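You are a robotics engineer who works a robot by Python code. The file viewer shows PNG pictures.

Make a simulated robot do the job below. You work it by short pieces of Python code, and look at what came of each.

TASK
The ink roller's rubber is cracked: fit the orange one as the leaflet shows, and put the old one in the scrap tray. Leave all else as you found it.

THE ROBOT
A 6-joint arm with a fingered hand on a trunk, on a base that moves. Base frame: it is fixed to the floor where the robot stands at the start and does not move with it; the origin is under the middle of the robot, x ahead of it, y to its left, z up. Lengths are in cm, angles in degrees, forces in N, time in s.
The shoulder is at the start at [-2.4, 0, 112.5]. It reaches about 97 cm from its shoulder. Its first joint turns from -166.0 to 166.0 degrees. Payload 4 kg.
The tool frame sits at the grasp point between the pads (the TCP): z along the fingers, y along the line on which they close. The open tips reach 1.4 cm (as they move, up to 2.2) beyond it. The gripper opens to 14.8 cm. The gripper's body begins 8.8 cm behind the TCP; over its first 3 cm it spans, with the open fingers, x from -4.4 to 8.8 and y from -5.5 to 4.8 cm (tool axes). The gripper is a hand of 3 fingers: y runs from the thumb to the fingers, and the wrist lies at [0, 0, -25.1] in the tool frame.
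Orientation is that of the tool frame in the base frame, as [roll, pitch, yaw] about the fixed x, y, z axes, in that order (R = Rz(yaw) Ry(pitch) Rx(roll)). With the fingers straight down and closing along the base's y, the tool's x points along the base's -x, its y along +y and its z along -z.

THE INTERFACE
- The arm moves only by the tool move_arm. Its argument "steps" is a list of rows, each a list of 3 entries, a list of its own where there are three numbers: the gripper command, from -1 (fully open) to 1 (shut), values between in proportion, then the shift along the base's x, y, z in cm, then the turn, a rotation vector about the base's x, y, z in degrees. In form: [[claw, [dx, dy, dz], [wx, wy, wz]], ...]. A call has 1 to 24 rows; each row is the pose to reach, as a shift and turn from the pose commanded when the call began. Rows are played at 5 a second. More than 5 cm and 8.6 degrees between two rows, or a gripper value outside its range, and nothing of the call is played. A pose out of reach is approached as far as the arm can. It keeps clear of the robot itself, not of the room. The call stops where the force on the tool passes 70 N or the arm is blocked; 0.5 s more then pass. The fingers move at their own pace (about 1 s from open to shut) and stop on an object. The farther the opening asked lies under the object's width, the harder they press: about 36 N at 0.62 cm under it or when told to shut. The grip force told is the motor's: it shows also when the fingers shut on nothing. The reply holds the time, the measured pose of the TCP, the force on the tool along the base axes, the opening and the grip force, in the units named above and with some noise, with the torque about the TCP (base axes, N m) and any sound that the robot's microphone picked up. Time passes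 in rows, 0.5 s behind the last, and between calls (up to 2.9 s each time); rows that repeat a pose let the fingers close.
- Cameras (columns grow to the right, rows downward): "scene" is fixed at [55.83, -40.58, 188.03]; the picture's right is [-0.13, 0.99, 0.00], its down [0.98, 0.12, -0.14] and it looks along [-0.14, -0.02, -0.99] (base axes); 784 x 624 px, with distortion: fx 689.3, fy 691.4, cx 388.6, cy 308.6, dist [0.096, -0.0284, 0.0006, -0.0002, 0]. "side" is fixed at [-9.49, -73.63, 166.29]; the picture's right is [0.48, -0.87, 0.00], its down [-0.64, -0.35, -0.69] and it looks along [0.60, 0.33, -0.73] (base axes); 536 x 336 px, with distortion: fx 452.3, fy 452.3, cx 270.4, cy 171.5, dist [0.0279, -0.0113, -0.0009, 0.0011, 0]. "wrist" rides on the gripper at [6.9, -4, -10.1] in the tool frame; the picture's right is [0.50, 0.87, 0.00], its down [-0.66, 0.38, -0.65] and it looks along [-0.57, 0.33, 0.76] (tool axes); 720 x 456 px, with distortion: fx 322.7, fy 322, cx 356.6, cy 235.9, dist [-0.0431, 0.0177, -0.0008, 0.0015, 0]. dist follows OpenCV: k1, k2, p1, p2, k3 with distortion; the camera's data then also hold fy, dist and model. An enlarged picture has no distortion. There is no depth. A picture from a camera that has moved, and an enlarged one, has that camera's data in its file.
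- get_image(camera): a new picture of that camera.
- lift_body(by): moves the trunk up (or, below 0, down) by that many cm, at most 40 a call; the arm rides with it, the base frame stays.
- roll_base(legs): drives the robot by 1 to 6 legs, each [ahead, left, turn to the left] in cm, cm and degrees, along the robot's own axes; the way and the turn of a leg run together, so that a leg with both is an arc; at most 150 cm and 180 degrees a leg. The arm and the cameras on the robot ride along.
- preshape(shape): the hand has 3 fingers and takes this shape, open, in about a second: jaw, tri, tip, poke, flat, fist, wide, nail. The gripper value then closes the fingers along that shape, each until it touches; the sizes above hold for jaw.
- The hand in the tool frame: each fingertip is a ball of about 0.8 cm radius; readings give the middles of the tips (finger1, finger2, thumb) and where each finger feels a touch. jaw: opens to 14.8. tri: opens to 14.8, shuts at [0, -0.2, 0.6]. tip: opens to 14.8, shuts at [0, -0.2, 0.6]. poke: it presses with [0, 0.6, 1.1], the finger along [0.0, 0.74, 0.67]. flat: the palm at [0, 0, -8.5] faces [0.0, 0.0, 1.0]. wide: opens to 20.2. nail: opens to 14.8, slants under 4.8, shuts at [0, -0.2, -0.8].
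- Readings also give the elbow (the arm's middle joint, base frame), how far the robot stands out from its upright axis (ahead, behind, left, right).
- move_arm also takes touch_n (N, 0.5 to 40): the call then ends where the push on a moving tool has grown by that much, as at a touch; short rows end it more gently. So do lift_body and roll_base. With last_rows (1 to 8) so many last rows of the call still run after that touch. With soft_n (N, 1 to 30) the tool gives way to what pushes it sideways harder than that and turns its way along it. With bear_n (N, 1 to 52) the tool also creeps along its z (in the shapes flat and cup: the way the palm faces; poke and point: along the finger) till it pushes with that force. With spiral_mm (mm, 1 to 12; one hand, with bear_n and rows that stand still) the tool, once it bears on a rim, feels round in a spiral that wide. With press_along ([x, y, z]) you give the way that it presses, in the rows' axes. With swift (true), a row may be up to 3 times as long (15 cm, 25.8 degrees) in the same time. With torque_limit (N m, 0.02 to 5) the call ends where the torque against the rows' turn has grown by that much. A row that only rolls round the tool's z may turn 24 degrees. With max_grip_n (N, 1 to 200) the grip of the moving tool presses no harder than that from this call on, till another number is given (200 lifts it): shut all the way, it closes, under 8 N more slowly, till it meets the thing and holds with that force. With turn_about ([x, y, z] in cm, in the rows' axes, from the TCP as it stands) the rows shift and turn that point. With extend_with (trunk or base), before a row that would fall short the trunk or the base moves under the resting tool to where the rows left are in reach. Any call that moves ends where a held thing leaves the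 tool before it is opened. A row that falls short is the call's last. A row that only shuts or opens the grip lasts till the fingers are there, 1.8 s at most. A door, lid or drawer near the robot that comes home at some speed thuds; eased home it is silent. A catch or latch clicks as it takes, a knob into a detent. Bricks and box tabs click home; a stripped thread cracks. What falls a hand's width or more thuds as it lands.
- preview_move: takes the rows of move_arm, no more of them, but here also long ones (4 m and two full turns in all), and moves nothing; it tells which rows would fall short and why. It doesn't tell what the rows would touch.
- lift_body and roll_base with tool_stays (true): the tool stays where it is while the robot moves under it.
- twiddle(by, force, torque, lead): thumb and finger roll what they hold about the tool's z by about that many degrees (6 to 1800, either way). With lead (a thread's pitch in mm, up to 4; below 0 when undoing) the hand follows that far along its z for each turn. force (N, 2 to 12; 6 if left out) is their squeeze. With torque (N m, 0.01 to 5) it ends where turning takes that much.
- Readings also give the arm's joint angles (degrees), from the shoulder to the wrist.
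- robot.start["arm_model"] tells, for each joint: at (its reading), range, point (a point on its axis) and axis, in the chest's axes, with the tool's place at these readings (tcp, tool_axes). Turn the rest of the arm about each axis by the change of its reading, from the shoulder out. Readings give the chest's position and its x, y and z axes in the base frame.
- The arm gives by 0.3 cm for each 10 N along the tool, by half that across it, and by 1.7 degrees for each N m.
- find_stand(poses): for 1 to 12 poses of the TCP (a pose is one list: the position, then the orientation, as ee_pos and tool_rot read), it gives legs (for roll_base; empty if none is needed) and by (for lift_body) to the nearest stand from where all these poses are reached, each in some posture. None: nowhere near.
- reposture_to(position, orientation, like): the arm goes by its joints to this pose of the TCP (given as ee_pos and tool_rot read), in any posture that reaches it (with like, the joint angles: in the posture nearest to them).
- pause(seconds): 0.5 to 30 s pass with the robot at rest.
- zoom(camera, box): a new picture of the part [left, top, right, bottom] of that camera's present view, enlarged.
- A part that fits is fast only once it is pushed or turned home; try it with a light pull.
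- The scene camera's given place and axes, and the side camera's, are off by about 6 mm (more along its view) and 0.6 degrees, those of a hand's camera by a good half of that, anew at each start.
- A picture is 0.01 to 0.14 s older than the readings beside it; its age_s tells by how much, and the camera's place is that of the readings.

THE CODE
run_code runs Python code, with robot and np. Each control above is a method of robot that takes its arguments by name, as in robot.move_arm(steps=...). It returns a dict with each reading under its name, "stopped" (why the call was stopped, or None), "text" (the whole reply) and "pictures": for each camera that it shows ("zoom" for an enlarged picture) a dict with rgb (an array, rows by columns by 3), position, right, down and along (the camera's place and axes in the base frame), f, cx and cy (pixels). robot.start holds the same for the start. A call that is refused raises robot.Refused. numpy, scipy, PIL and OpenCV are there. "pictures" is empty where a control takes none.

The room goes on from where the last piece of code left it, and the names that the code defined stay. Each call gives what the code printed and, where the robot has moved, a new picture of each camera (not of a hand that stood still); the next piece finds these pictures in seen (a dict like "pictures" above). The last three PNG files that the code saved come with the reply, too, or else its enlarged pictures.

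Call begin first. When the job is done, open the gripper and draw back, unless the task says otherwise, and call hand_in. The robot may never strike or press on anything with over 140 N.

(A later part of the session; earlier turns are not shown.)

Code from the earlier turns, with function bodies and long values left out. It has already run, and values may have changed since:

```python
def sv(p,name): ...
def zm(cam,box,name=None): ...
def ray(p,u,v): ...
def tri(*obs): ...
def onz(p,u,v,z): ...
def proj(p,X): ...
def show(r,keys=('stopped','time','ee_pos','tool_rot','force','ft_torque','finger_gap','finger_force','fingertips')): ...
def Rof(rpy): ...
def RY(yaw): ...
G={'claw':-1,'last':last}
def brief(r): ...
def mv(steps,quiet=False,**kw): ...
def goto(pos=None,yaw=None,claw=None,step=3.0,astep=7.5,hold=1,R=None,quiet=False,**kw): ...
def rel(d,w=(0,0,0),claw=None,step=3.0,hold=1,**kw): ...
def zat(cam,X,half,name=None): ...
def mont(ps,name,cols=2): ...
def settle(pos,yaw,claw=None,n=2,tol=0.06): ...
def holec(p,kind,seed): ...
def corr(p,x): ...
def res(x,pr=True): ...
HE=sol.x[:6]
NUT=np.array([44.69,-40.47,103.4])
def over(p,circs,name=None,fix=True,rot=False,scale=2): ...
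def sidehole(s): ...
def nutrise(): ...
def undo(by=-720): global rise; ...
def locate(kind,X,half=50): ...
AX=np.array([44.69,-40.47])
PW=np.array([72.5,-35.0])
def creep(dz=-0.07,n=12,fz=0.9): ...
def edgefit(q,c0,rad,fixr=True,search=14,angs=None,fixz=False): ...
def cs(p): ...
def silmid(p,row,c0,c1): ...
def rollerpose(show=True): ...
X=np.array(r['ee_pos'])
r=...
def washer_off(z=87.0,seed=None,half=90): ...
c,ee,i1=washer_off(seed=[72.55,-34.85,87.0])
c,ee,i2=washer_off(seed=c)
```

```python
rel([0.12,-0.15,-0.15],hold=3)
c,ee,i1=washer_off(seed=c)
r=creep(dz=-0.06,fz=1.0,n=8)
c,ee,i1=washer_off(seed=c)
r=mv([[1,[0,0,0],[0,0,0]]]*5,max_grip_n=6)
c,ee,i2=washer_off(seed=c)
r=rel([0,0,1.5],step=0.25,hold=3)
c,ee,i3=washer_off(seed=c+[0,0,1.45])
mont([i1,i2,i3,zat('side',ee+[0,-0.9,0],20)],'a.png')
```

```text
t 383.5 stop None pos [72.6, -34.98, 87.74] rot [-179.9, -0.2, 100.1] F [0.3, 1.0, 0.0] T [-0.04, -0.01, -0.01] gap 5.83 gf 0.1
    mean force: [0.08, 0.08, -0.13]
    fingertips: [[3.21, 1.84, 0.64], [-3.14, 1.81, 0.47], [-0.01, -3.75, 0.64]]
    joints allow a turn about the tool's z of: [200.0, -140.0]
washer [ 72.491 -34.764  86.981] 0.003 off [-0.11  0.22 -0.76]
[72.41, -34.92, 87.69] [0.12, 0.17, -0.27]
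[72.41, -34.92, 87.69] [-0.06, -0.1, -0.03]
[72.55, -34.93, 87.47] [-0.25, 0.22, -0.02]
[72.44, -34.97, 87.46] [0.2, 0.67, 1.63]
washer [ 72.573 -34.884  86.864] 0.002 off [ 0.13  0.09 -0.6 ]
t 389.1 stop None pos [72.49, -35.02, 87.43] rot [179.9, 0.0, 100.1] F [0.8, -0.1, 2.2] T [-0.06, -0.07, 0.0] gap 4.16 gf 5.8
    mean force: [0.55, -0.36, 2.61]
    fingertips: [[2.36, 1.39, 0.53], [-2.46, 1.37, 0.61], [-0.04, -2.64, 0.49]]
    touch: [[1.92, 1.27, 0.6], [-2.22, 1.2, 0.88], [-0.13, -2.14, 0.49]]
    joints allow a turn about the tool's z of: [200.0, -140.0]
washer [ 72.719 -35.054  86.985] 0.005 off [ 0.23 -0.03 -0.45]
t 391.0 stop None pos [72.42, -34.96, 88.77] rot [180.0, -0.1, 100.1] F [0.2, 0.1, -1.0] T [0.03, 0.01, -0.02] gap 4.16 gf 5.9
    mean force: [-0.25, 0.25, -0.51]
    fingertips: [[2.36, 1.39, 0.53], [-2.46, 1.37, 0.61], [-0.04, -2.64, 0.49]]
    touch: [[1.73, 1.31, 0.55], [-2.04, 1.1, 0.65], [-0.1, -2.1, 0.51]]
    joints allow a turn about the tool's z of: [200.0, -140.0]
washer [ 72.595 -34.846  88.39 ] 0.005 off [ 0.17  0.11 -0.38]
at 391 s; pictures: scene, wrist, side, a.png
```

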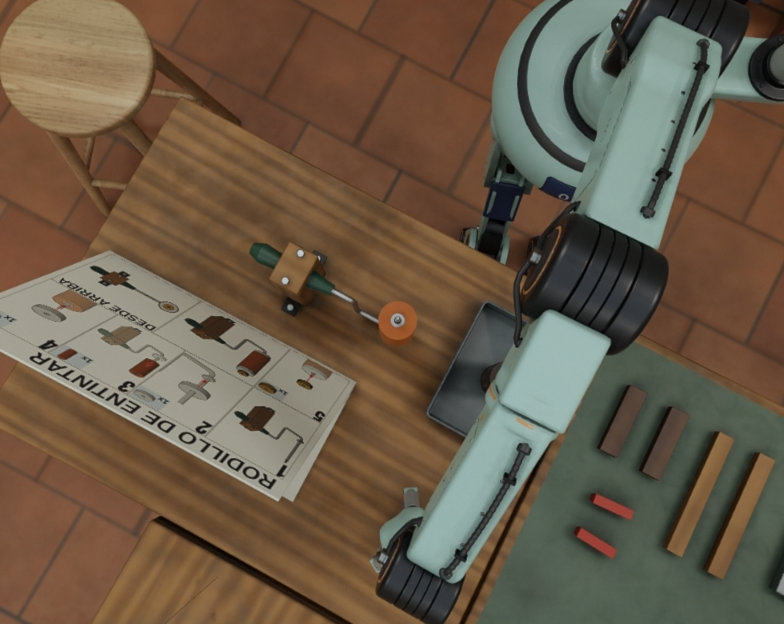

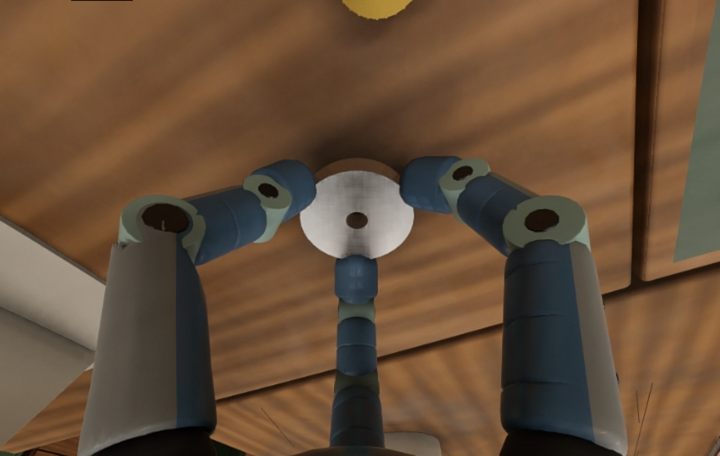

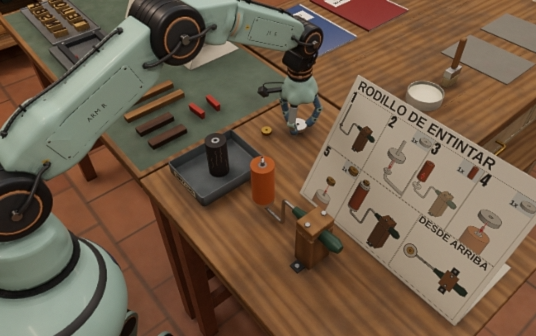

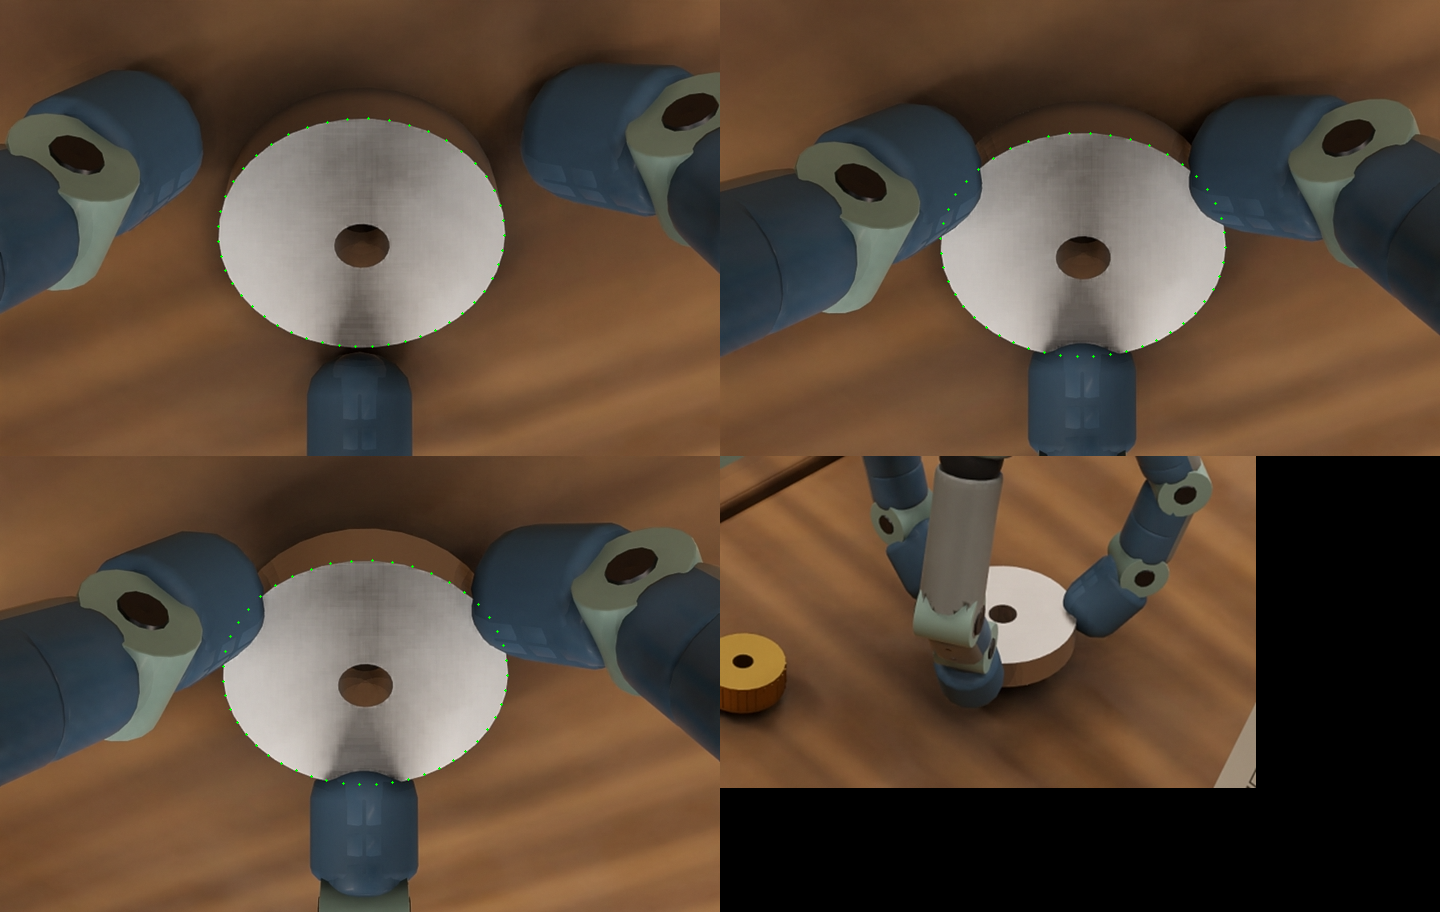

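```python
G['last']=robot.pause(seconds=5)
c2,ee2,_=washer_off(seed=c)
if abs((c2-ee2)[2]-(c-ee)[2])<0.05:
    off=c2-ee2
    goto([PW[0]-1,PW[1]-1,100],100,step=1.5,quiet=True)
    goto([58,-39,107],100,step=1.5,quiet=True)
    goto([AX[0]-off[0],AX[1]-off[1],107],100,step=1.5,quiet=True,hold=2)
    r=goto([AX[0]-off[0],AX[1]-off[1],104.9],100,step=0.5,hold=3)
    c,ee,i1=washer_off(seed=np.array(r['ee_pos'])+off)
    mont([i1,zat('side',[AX[0],AX[1]-0.9,103],22)],'a.png')
```

```text
washer [ 72.601 -34.839  88.379] 0.004 off [ 0.18  0.13 -0.38]
t 404.9 stop None pos [44.57, -40.51, 104.97] rot [-180.0, 0.4, 99.6] F [0.5, -0.5, -0.5] T [-0.02, -0.01, 0.01] gap 4.15 gf 5.8
    mean force: [-0.08, -0.09, -0.35]
    fingertips: [[2.36, 1.39, 0.53], [-2.46, 1.37, 0.61], [-0.04, -2.64, 0.49]]
    touch: [[1.86, 1.3, 0.56], [-1.99, 1.05, 0.58], [-0.09, -2.06, 0.42]]
    joints allow a turn about the tool's z of: [220.0, -120.0]
washer [ 44.778 -40.683 104.519] 0.007 off [ 0.21 -0.17 -0.45]
at 405 s; pictures: scene, wrist, side, a.png
```

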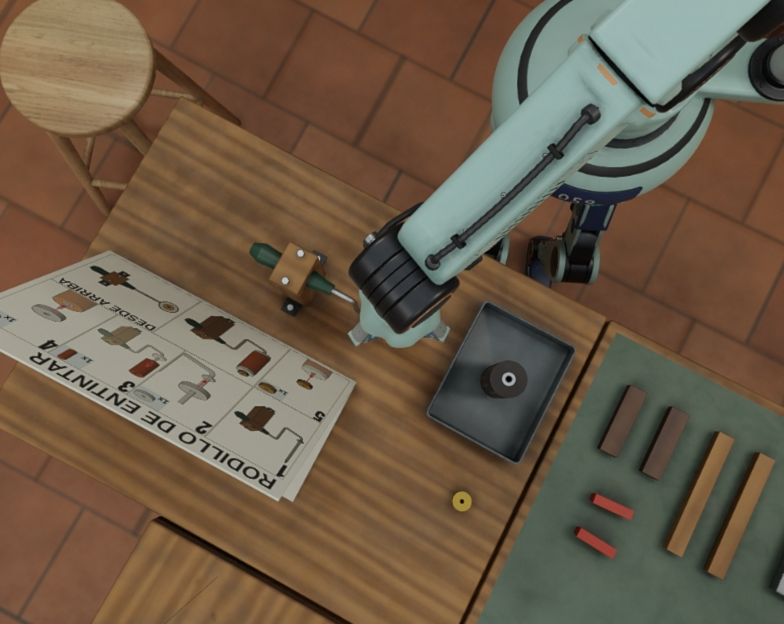

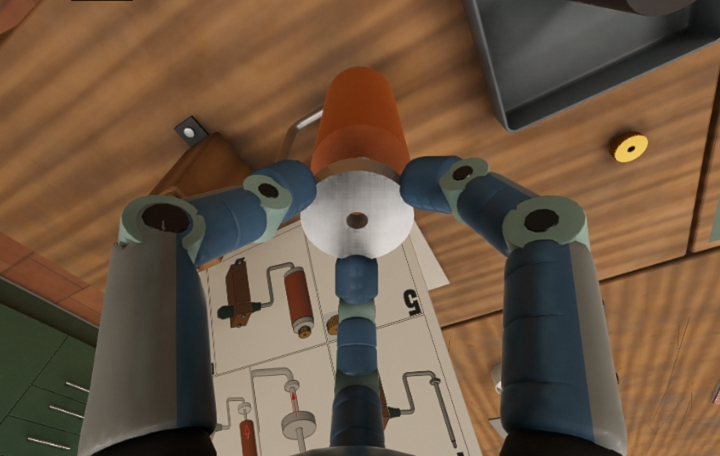

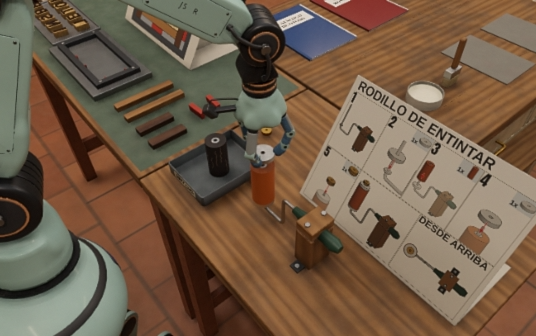

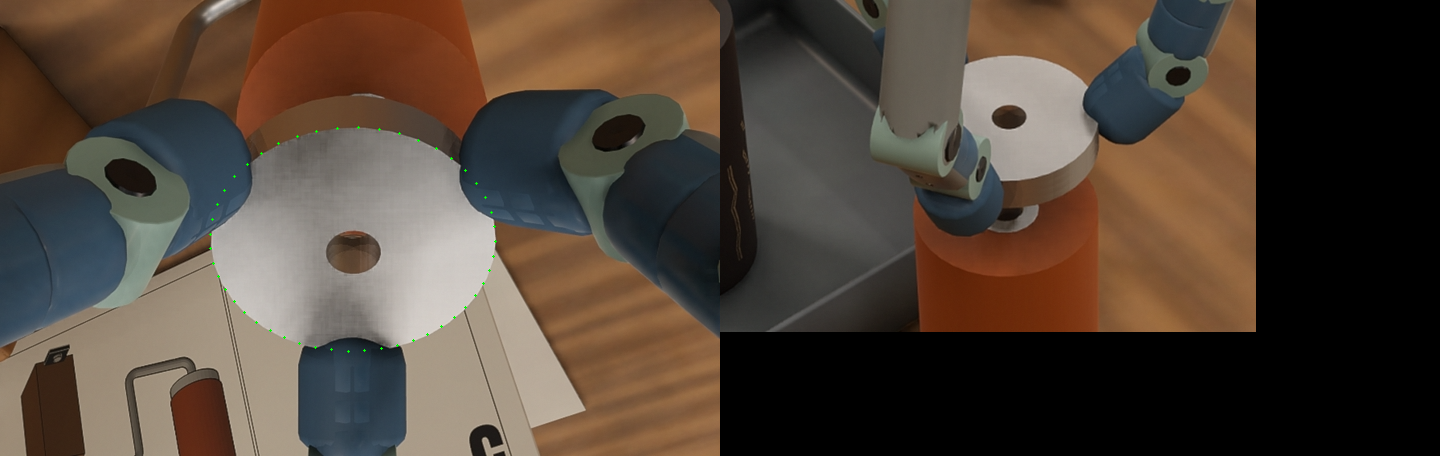

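```python
def align(rad,seed,refr=2.5,refz=100.97,refang=55,half=90):
    b=corr(zat('wrist',np.array(seed)-[0,0,1.2],half),HE); cd=np.arctan2(*(b['position']-seed)[1::-1])
    c,_,e=edgefit(b,seed,rad,search=18)
    rf,_,e2=edgefit(b,[AX[0],AX[1],refz],refr,angs=cd+np.radians(np.linspace(-refang,refang,40)),fixz=True,search=16)
    s=cs(zat('side',[AX[0],AX[1]-0.9,c[2]-1],22)); cd2=np.arctan2(*(s['position']-c)[1::-1])
    c2,_,e3=edgefit(s,c,rad,angs=cd2+np.radians(np.linspace(20,220,50)),fixz=True,search=10)
    tw=np.array([-np.sin(cd),np.cos(cd)]); ts=np.array([-np.sin(cd2),np.cos(cd2)])
    d=np.linalg.solve(np.array([tw,ts]),[(c-rf)[:2]@tw,(c2[:2]-AX)@ts])
    print('wrist',c,e,'ref',rf,e2,'rel',(c-rf)[:2].round(2),'side',(c2[:2]-AX).round(2),e3,'=> off',d.round(2))
    return d,c,[over(b,[(c,rad),(rf,refr)],fix=False,scale=1),over(s,[(c2,rad),([AX[0],AX[1],c[2]],0.3)],fix=False,scale=1)]
d,c,I1=align(2.35,c)
rel([-d[0],-d[1],-0.25],hold=3)
d,c,I2=align(2.35,c-[d[0],d[1],0.25])
mont(I1+I2,'a.png')
```

```text
wrist [ 44.776 -40.685 104.517] 0.008 ref [ 44.844 -40.462 100.97 ] 0.004 rel [-0.07 -0.22] side [-0.08 -0.15] 0.014 => off [-0.11 -0.17]
t 406.0 stop None pos [44.65, -40.51, 104.88] rot [-180.0, 0.4, 99.6] F [-0.8, 0.3, 0.0] T [0.0, -0.02, -0.02] gap 4.14 gf 6.2
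    mean force: [-0.15, 0.07, -0.2]
    fingertips: [[2.36, 1.39, 0.53], [-2.46, 1.37, 0.61], [-0.04, -2.64, 0.49]]
    touch: [[1.82, 1.34, 0.59], [-2.04, 1.15, 0.54], [-0.16, -2.08, 0.48]]
    joints allow a turn about the tool's z of: [220.0, -120.0]
wrist [ 44.665 -40.526 104.273] 0.009 ref [ 44.642 -40.405 100.97 ] 0.005 rel [ 0.02 -0.12] side [ 0.04 -0.02] 0.016 => off [-0.03 -0.06]
at 406 s; pictures: scene, wrist, side, a.png
```

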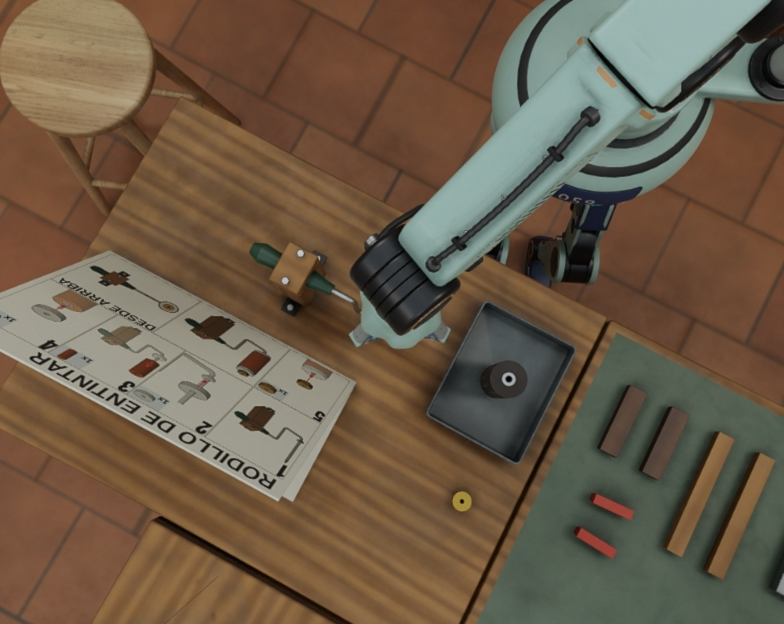

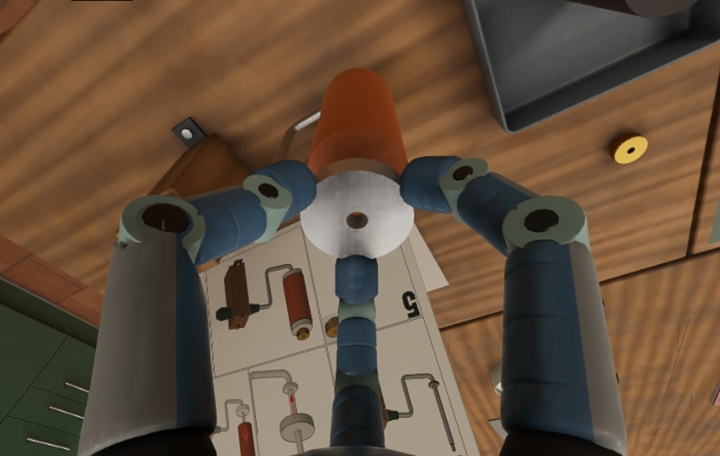

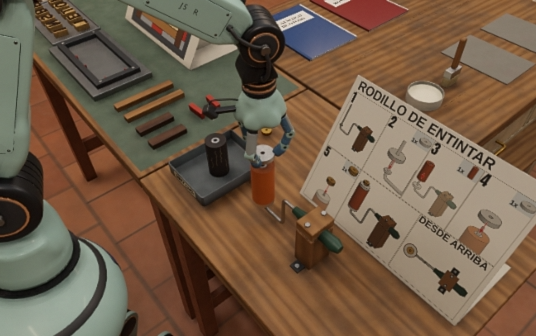

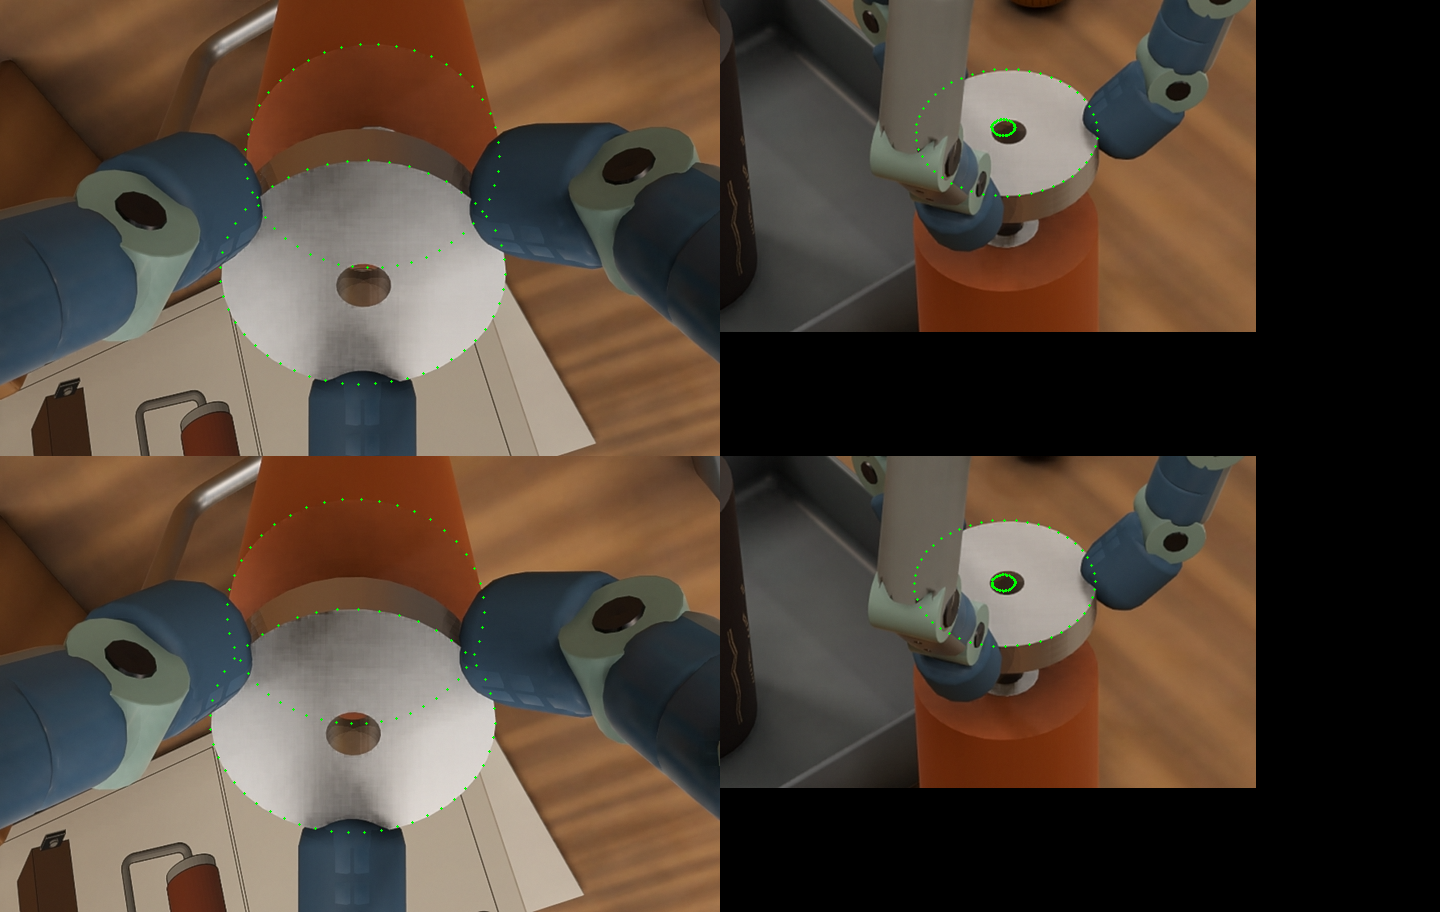

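```python
r=mv([[1,[0.0,0.05,-0.1*(i+1)],[0,0,0]] for i in range(12)]+[[1,[0,0.05,-1.2],[0,0,0]]]*2,touch_n=3)
a=zat('wrist',np.array(r['ee_pos'])-[0,0,0.5],90)
if not r['stopped']:
    r=mv([[1,[0.0,0,-0.1*(i+1)],[0,0,0]] for i in range(10)]+[[1,[0,0,-1.0],[0,0,0]]]*2,touch_n=3.5)
mont([a,zat('wrist',np.array(r['ee_pos'])-[0,0,0.5],90),zat('side',[AX[0],AX[1]-0.9,102],22)],'a.png')
```

```text
t 409.0 stop None pos [44.65, -40.25, 103.55] rot [-180.0, 0.4, 99.6] F [1.3, 0.1, -0.4] T [0.01, -0.03, -0.04] gap 4.06 gf 5.6
    mean force: [0.22, -0.03, -0.54]
    fingertips: [[2.36, 1.39, 0.53], [-2.46, 1.52, 0.56], [0.01, -2.7, 0.6]]
    touch: [[1.95, 1.3, 0.64], [-1.99, 1.14, 0.59], [-0.06, -2.04, 0.6]]
    joints allow a turn about the tool's z of: [220.0, -120.0]
t 411.4 stop stopped in row 9: the force on the tool changed by as much as was asked; the commanded pose now lies on the row's line, as far along as the tool got pos [44.65, -40.38, 102.82] rot [-179.9, 0.4, 99.6] F [-2.9, -1.4, -1.9] T [0.02, 0.03, 0.0] gap 4.04 gf 6.3
    fingertips: [[2.39, 1.3, 0.56], [-2.54, 1.36, 0.63], [0.0, -2.84, 0.56]]
    touch: [[1.77, 1.25, 0.56], [-2.03, 1.03, 0.55], [-0.12, -2.26, 0.64]]
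    joints allow a turn about the tool's z of: [220.0, -120.0]
    stopped in row 9: the force on the tool changed by as much as was asked; the commanded pose now lies on the row's line, as far along as the tool got
at 411 s; pictures: scene, wrist, side, a.png
```

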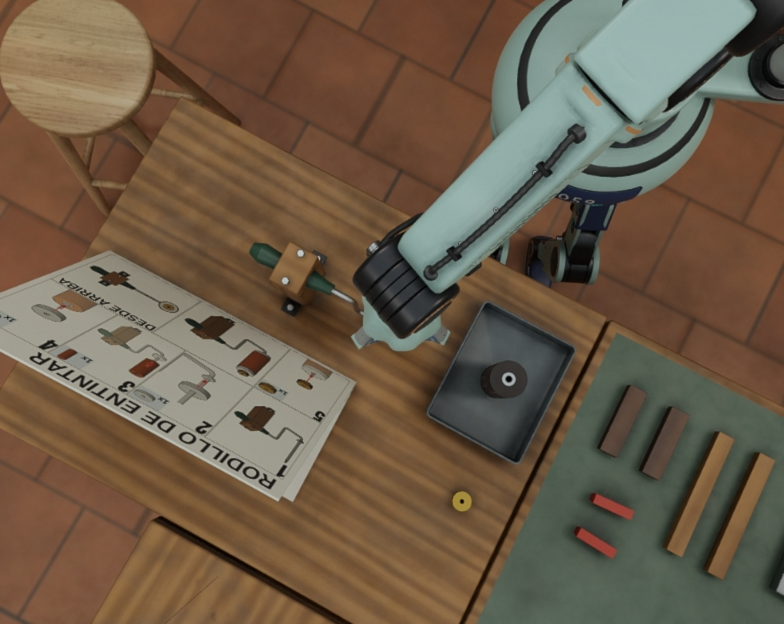

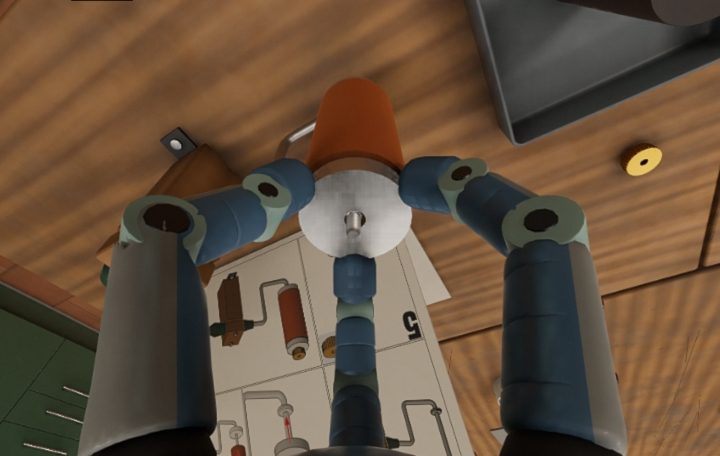

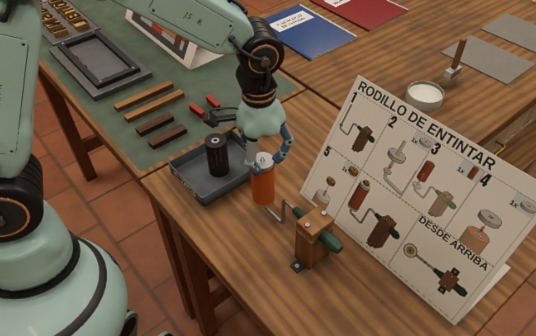

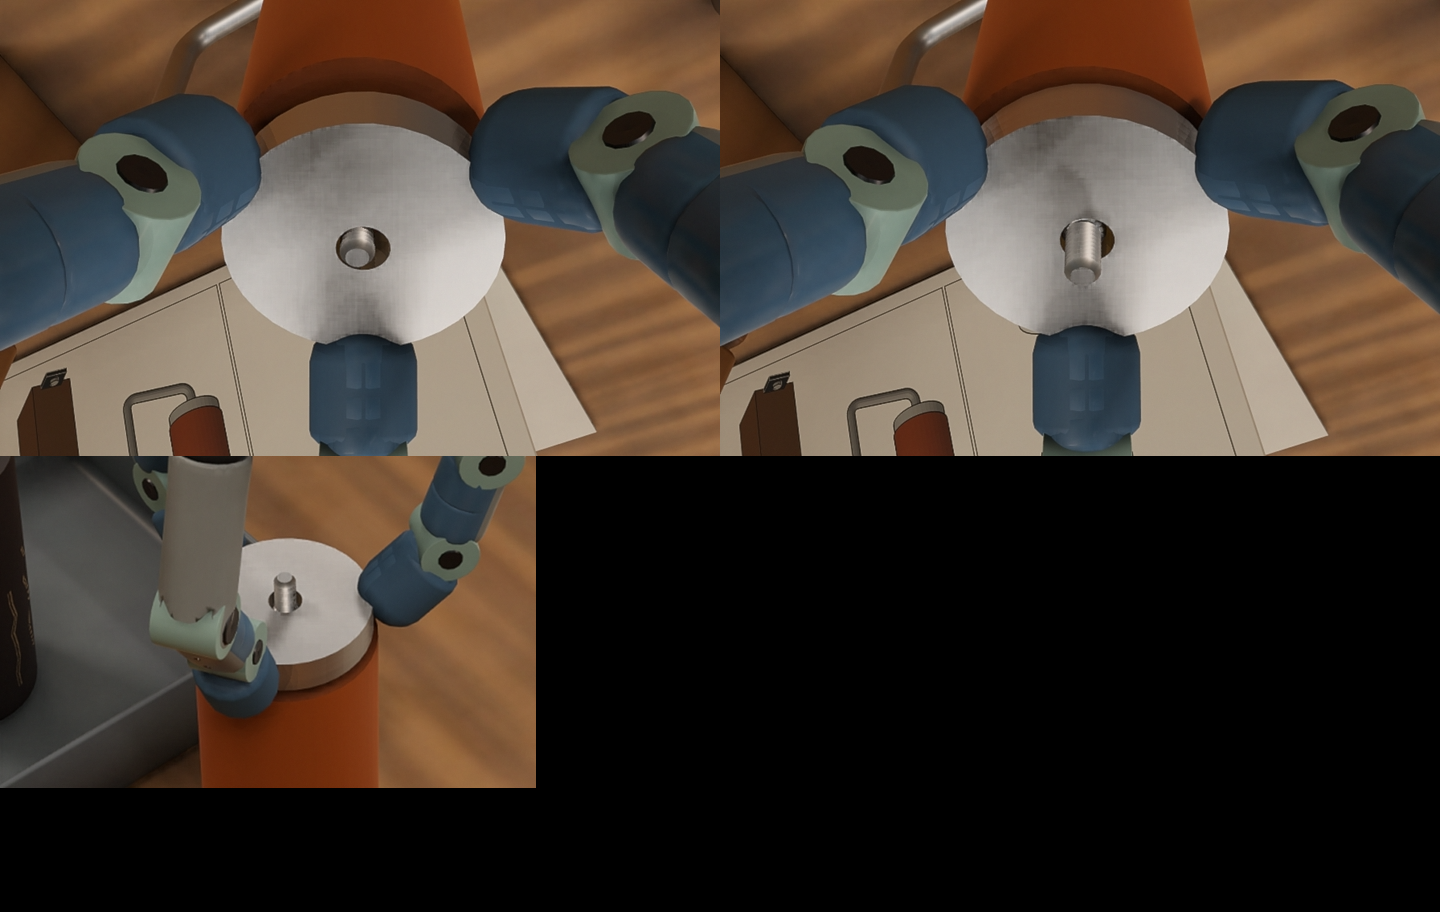

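```python
rel([-0.1,-0.06,-0.1],hold=3)
r=creep(dz=-0.08,fz=0.9,n=7)
r=mv([[0.42,[0,0,0],[0,0,0]]]*2+[[0.34,[0,0,0],[0,0,0]]]*2+[[0.22,[0,0,0],[0,0,0]]]*3)
r=rel([0,0,6],step=1,hold=3)
p=zat('wrist',[AX[0],AX[1],102.5],55); print(edgefit(corr(p,HE),[AX[0],AX[1],101.9],2.35))
mont([p,zat('side',NUT+[0,0,2],28)],'a.png')
```

```text
t 412.3 stop None pos [44.59, -40.36, 102.74] rot [-180.0, 0.4, 99.6] F [-0.7, 0.2, -0.6] T [0.03, 0.0, 0.0] gap 4.05 gf 5.6
    mean force: [-0.15, 0.37, -0.13]
    fingertips: [[2.4, 1.35, 0.58], [-2.54, 1.36, 0.63], [-0.03, -2.75, 0.6]]
    touch: [[1.82, 1.27, 0.6], [-2.05, 1.06, 0.66], [-0.11, -2.16, 0.62]]
    joints allow a turn about the tool's z of: [220.0, -120.0]
[44.72, -40.32, 102.6] [0.29, -0.09, -0.31]
[44.56, -40.43, 102.64] [-0.04, -0.15, -0.15]
[44.59, -40.34, 102.46] [0.46, 0.09, 0.96]
t 417.2 stop None pos [44.58, -40.34, 102.43] rot [-180.0, 0.4, 99.6] F [-0.9, 0.1, 1.1] T [0.01, 0.0, 0.0] gap 5.71 gf 0.0
    mean force: [0.29, 0.0, 0.25]
    fingertips: [[3.26, 1.79, 0.68], [-3.13, 1.75, 0.63], [-0.01, -3.72, 0.64]]
    joints allow a turn about the tool's z of: [220.0, -120.0]
t 419.1 stop None pos [44.64, -40.25, 108.67] rot [-180.0, 0.4, 99.7] F [0.1, 0.0, 0.0] T [0.01, -0.01, -0.02] gap 5.71 gf 0.1
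    mean force: [-0.32, -0.08, 0.1]
    fingertips: [[3.26, 1.79, 0.68], [-3.13, 1.75, 0.63], [-0.01, -3.72, 0.64]]
    joints allow a turn about the tool's z of: [220.0, -120.0]
(array([ 44.809, -40.431, 102.016]), 2.35, 0.003)
at 419 s; pictures: scene, wrist, side, a.png
```

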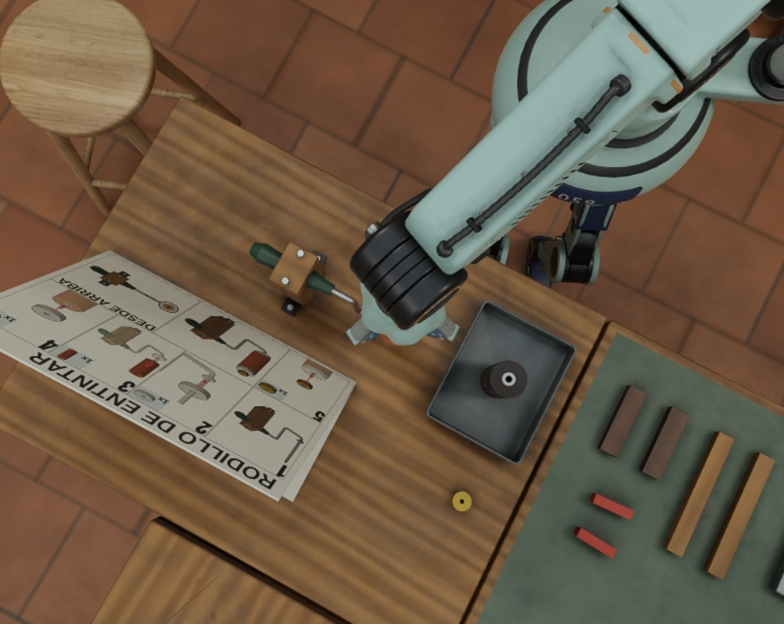

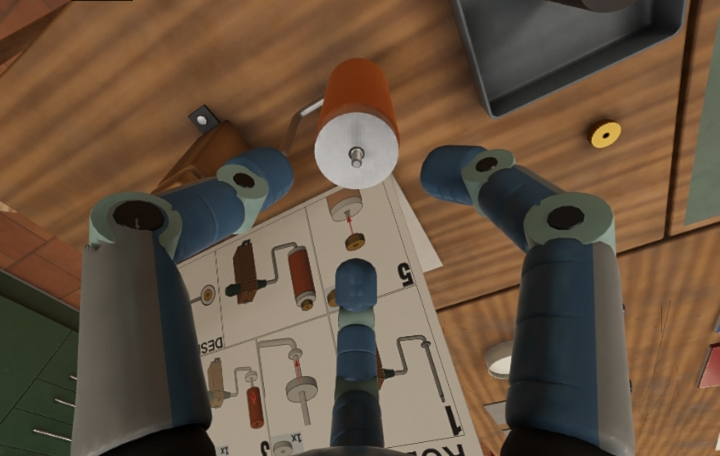

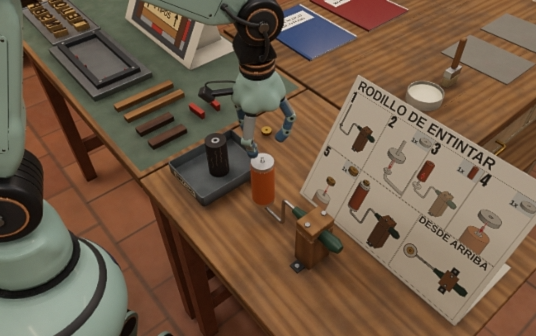

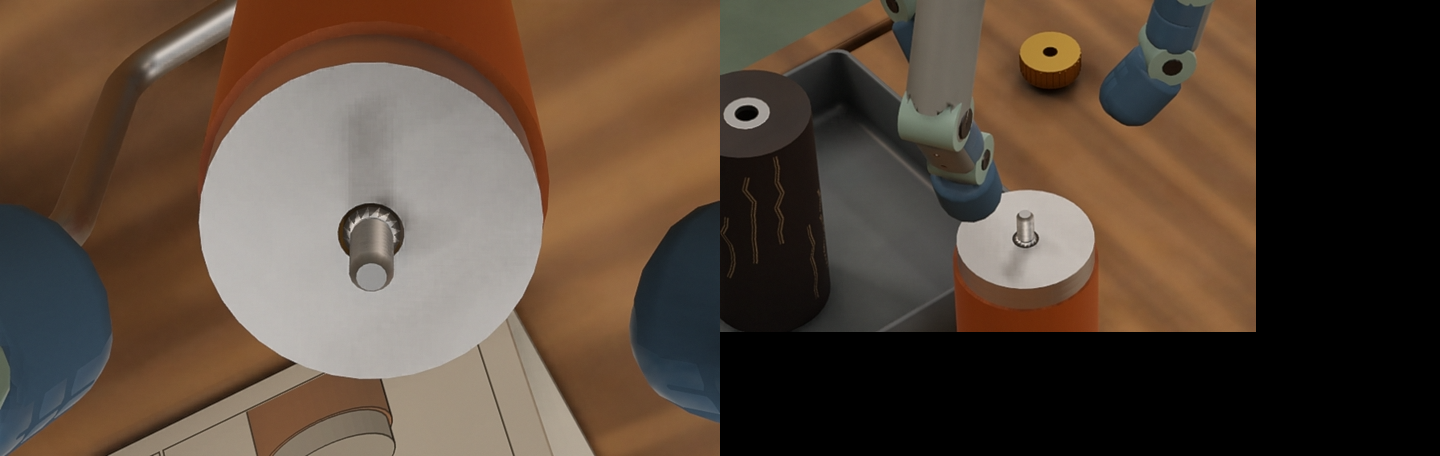

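```python
PNn=np.array([67.63,-28.2,87.47])
goto([60,-35,108],100,claw=0.45,quiet=True)
goto([PNn[0],PNn[1],103],100,quiet=True)
goto([PNn[0],PNn[1],89.5],100,quiet=True,hold=3)
def nut_off(seed,half=60):
    p=zat('wrist',seed,half); q=corr(p,HE); c,_,e=edgefit(q,seed,1.35,search=24)
    ee=p['position']-Rof(p['rot']).apply([6.9,-4,-10.1])
    print('nut',c,e,'off',(c-ee).round(2),'ee',ee.round(2),G['last']['ee_pos'])
    return c,ee,over(q,[(c,1.35)],fix=False,scale=1)
c,ee,i1=nut_off(PNn)
rel([c[0]-ee[0],c[1]-ee[1],87.8-ee[2]],step=0.4,hold=3)
c,ee,i2=nut_off(c)
mont([i1,i2],'a.png')
```

```text
nut [ 67.602 -28.111  87.362] 0.002 off [ 0.18  0.09 -1.82] ee [ 67.43 -28.21  89.18] [67.4, -28.29, 89.28]
t 425.3 stop None pos [67.85, -28.34, 88.06] rot [180.0, 0.0, 100.2] F [-0.2, -0.2, 0.4] T [0.01, -0.02, -0.01] gap 3.95 gf 0.2
    mean force: [0.3, 0.16, -0.15]
    fingertips: [[2.39, 1.44, 0.62], [-2.45, 1.42, 0.57], [0.02, -2.83, 0.56]]
    joints allow a turn about the tool's z of: [200.0, -140.0]
nut [ 67.52  -28.161  87.396] 0.002 off [-0.19  0.01 -0.57] ee [ 67.71 -28.17  87.97] [67.85, -28.34, 88.06]
at 425 s; pictures: scene, wrist, side, a.png
```

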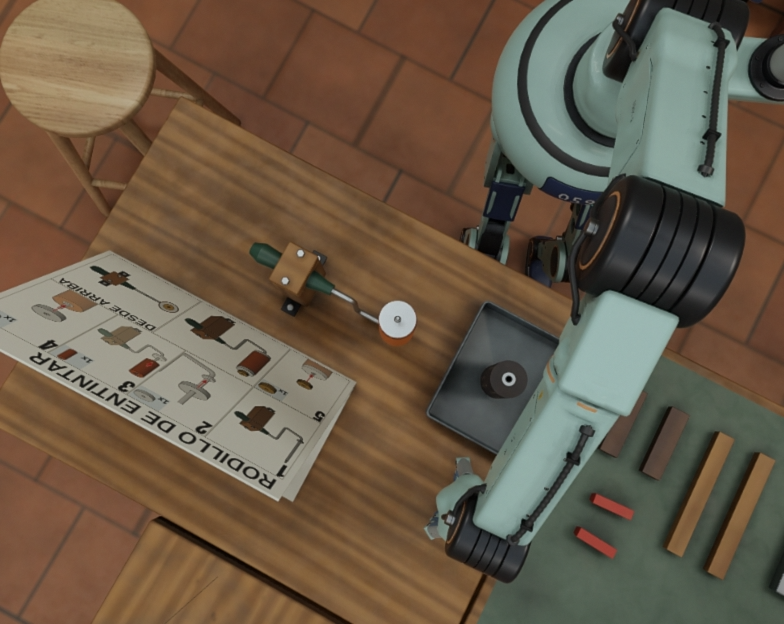

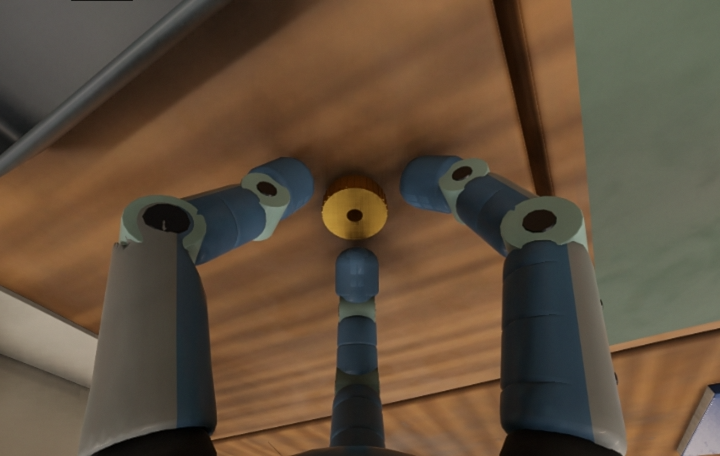

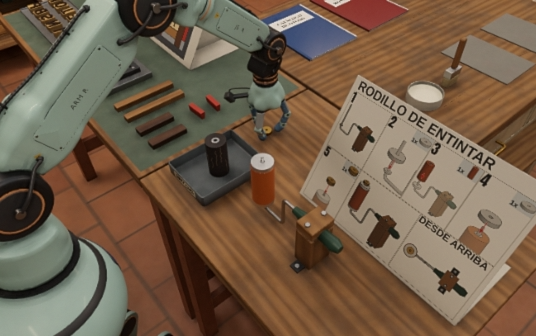

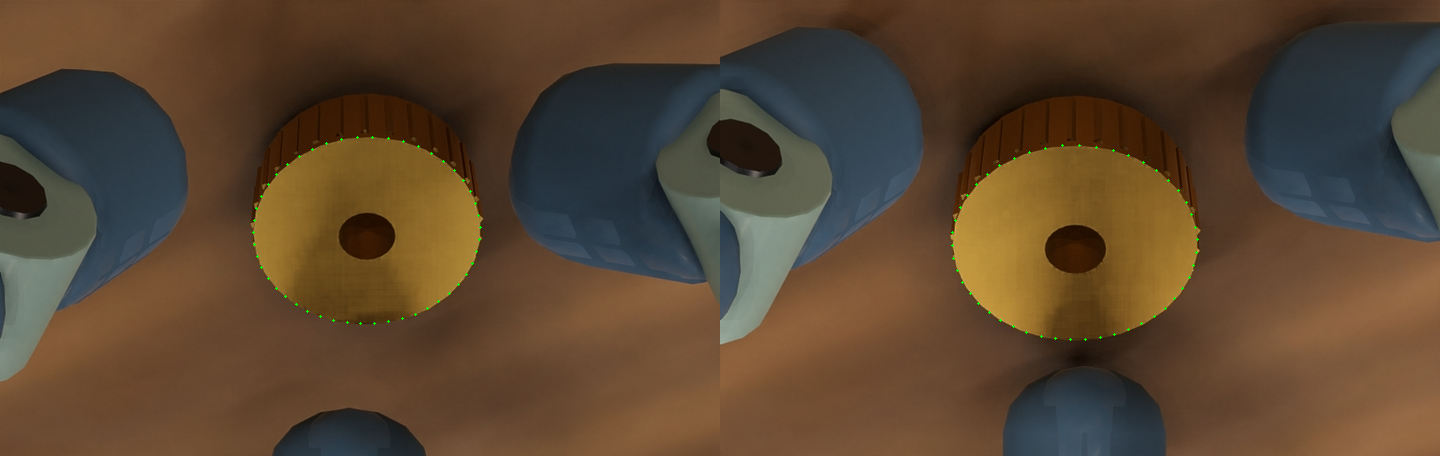

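```python
rel([-0.16,0.0,-0.33],hold=3)
c,ee,i1=nut_off(c)
o=c-ee
if np.linalg.norm(o[:2])>0.1 or o[2]<-0.28:
    rel([o[0]*0.7,o[1]*0.7,min(0,o[2]+0.2)],hold=3); c,ee,i1=nut_off(c)
r=mv([[1,[0,0,0],[0,0,0]]]*5,max_grip_n=7)
c,ee,i2=nut_off(c)
r=rel([0,0,1.5],step=0.25,hold=3)
c,ee,i3=nut_off(c+[0,0,1.45])
mont([i1,i2,i3,zat('side',ee+[0,-0.9,0],20)],'a.png')
```

```text
t 426.2 stop None pos [67.54, -28.22, 87.6] rot [180.0, 0.0, 100.2] F [-0.5, 0.1, 0.1] T [0.0, 0.0, -0.02] gap 3.95 gf 0.1
    mean force: [0.14, -0.16, -0.2]
    fingertips: [[2.39, 1.44, 0.62], [-2.45, 1.42, 0.57], [0.02, -2.83, 0.56]]
    joints allow a turn about the tool's z of: [200.0, -140.0]
nut [ 67.685 -28.171  87.375] 0.002 off [-0.06  0.03 -0.21] ee [ 67.75 -28.2   87.58] [67.54, -28.22, 87.6]
t 428.2 stop None pos [67.54, -28.22, 87.58] rot [180.0, 0.0, 100.2] F [0.6, 0.2, 0.7] T [0.0, -0.02, 0.04] gap 2.17 gf 7.3
    mean force: [-0.07, 0.02, 0.05]
    fingertips: [[1.51, 0.92, 0.69], [-1.68, 1.04, 0.59], [0.01, -1.85, 0.6]]
    touch: [[1.04, 0.75, 0.57], [-1.18, 0.68, 0.48], [-0.2, -1.3, 0.54]]
    joints allow a turn about the tool's z of: [200.0, -140.0]
nut [ 67.736 -28.227  87.408] 0.005 off [-0.02 -0.02 -0.15] ee [ 67.76 -28.2   87.56] [67.54, -28.22, 87.58]
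t 430.1 stop None pos [67.7, -28.22, 89.15] rot [180.0, 0.0, 100.2] F [-0.6, -1.0, 0.2] T [-0.01, -0.01, 0.03] gap 2.17 gf 7.2
    mean force: [-0.06, 0.04, -0.58]
    fingertips: [[1.51, 0.92, 0.69], [-1.68, 1.04, 0.59], [0.01, -1.85, 0.6]]
    touch: [[1.03, 0.65, 0.56], [-1.26, 0.64, 0.57], [-0.19, -1.28, 0.58]]
    joints allow a turn about the tool's z of: [200.0, -140.0]
nut [ 67.833 -28.279  89.004] 0.004 off [-0.02 -0.03 -0.15] ee [ 67.85 -28.25  89.15] [67.7, -28.22, 89.15]
at 430 s; pictures: scene, wrist, side, a.png
```

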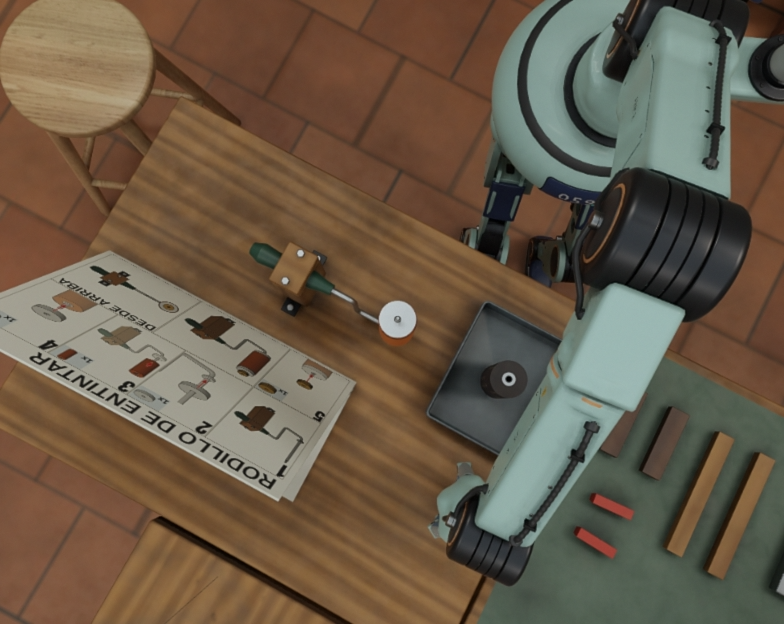

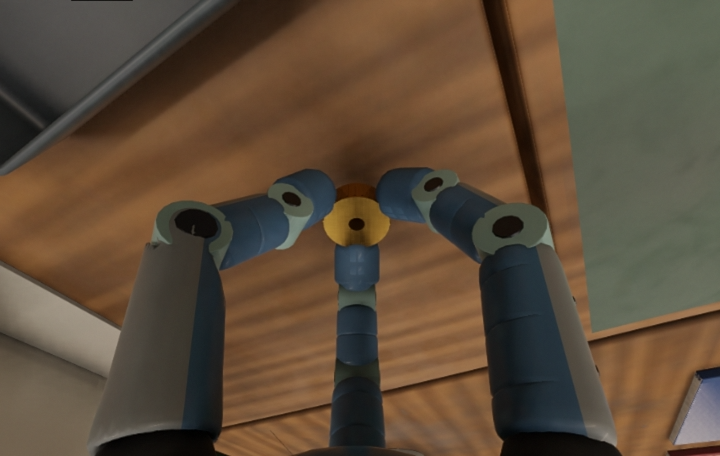

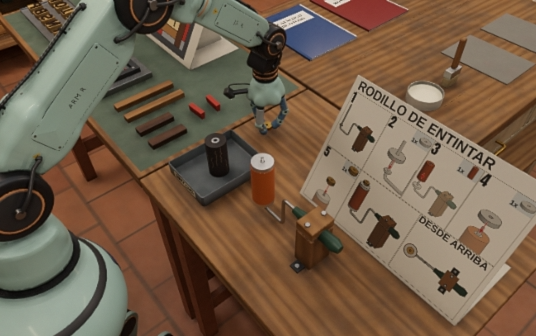

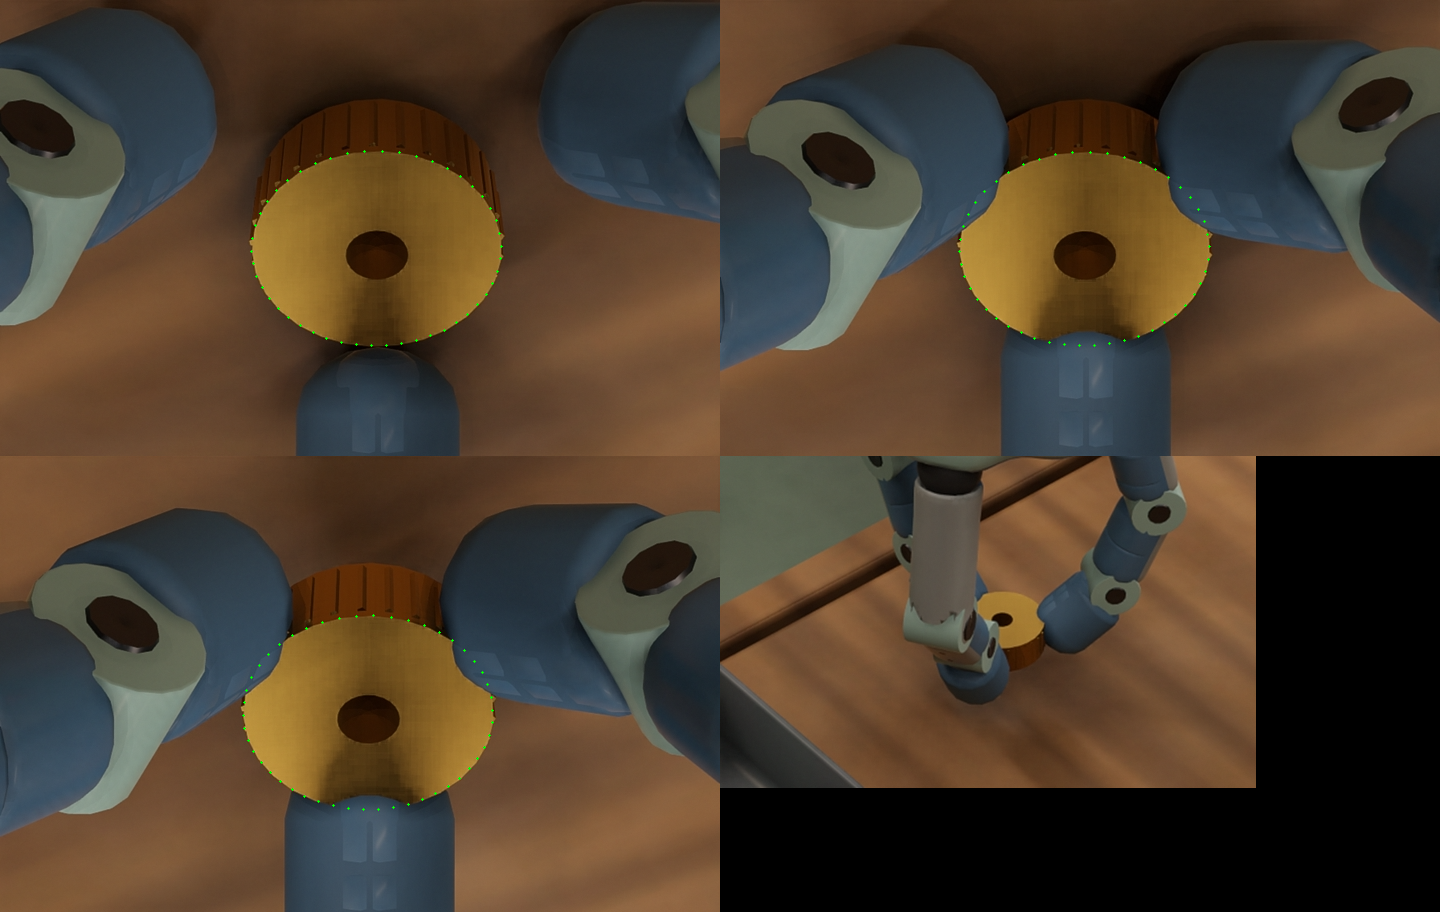

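```python
goto([PNn[0],PNn[1]-1,103],100,step=2,quiet=True)
goto([58,-36,107.5],100,step=2,quiet=True)
goto([AX[0],AX[1],107.5],100,step=2,quiet=True,hold=2)
goto([AX[0],AX[1],105.3],100,step=0.5,hold=3)
r=settle(np.array([AX[0],AX[1],105.0]),100,n=2,tol=0.1); brief(r)
def alignN(seed):
    b=corr(zat('wrist',np.array(seed)-[0,0,1.2],75),HE); cd=np.arctan2(*(b['position']-seed)[1::-1])
    c,_,e=edgefit(b,seed,1.35,search=18)
    rf,_,e2=edgefit(b,[AX[0],AX[1],101.9],2.35,angs=cd+np.radians(np.linspace(-55,55,40)),fixz=True,search=12)
    s0=zat('side',NUT,20); s=cs(s0); h=sidehole(s0); cd2=np.arctan2(*(s['position']-c)[1::-1])
    c2=onz(s,*h,c[2]); o,dd=ray(s,*h); c2=o+dd*(c[2]-o[2])/dd[2]
    tw=np.array([-np.sin(cd),np.cos(cd)]); ts=np.array([-np.sin(cd2),np.cos(cd2)])
    d=np.linalg.solve(np.array([tw,ts]),[(c-rf)[:2]@tw,(c2[:2]-AX)@ts])
    print('wrist',c,e,'ref',rf,e2,'rel',(c-rf)[:2].round(2),'side',(c2[:2]-AX).round(2),h.round(1),'=> off',d.round(2))
    return d,c,[over(b,[(c,1.35),(rf,2.35)],fix=False,scale=1),over(s,[([AX[0],AX[1],c[2]],0.33)],fix=False,scale=1)]
d,c,I1=alignN(np.array(r['ee_pos'])-[0,0,0.15]); mont(I1,'a.png')
```

```text
t 437.8 stop None pos [44.76, -40.46, 105.43] rot [179.9, -0.2, 100.0] F [-0.3, -0.4, -0.5] T [0.03, 0.02, -0.02] gap 2.25 gf 6.5
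    mean force: [0.17, 0.1, -0.42]
    fingertips: [[1.61, 0.96, 0.56], [-1.6, 0.95, 0.45], [-0.02, -1.75, 0.57]]
    touch: [[1.03, 0.68, 0.59], [-1.14, 0.83, 0.5], [-0.24, -1.33, 0.42]]
    joints allow a turn about the tool's z of: [220.0, -110.0]
t 439.6 stop None pos [44.64, -40.41, 104.82] rot [179.8, -0.1, 100.1] F [-1.4, -1.1, 0.1] T [0.04, 0.0, 0.0] gap 2.14 gf 5.4
    mean force: [0.17, 0.19, -0.7]
    fingertips: [[1.5, 0.99, 0.54], [-1.71, 1.04, 0.63], [-0.05, -1.88, 0.58]]
    touch: [[0.96, 0.66, 0.6], [-1.19, 0.7, 0.58], [-0.23, -1.31, 0.59]]
    joints allow a turn about the tool's z of: [220.0, -110.0]
wrist [ 44.676 -40.503 104.76 ] 0.014 ref [ 44.649 -40.532 101.9  ] 0.002 rel [0.03 0.03] side [-0.01 -0.07] [320.5 125.6] => off [ 0.07 -0.02]
at 440 s; pictures: scene, wrist, side, a.png
```

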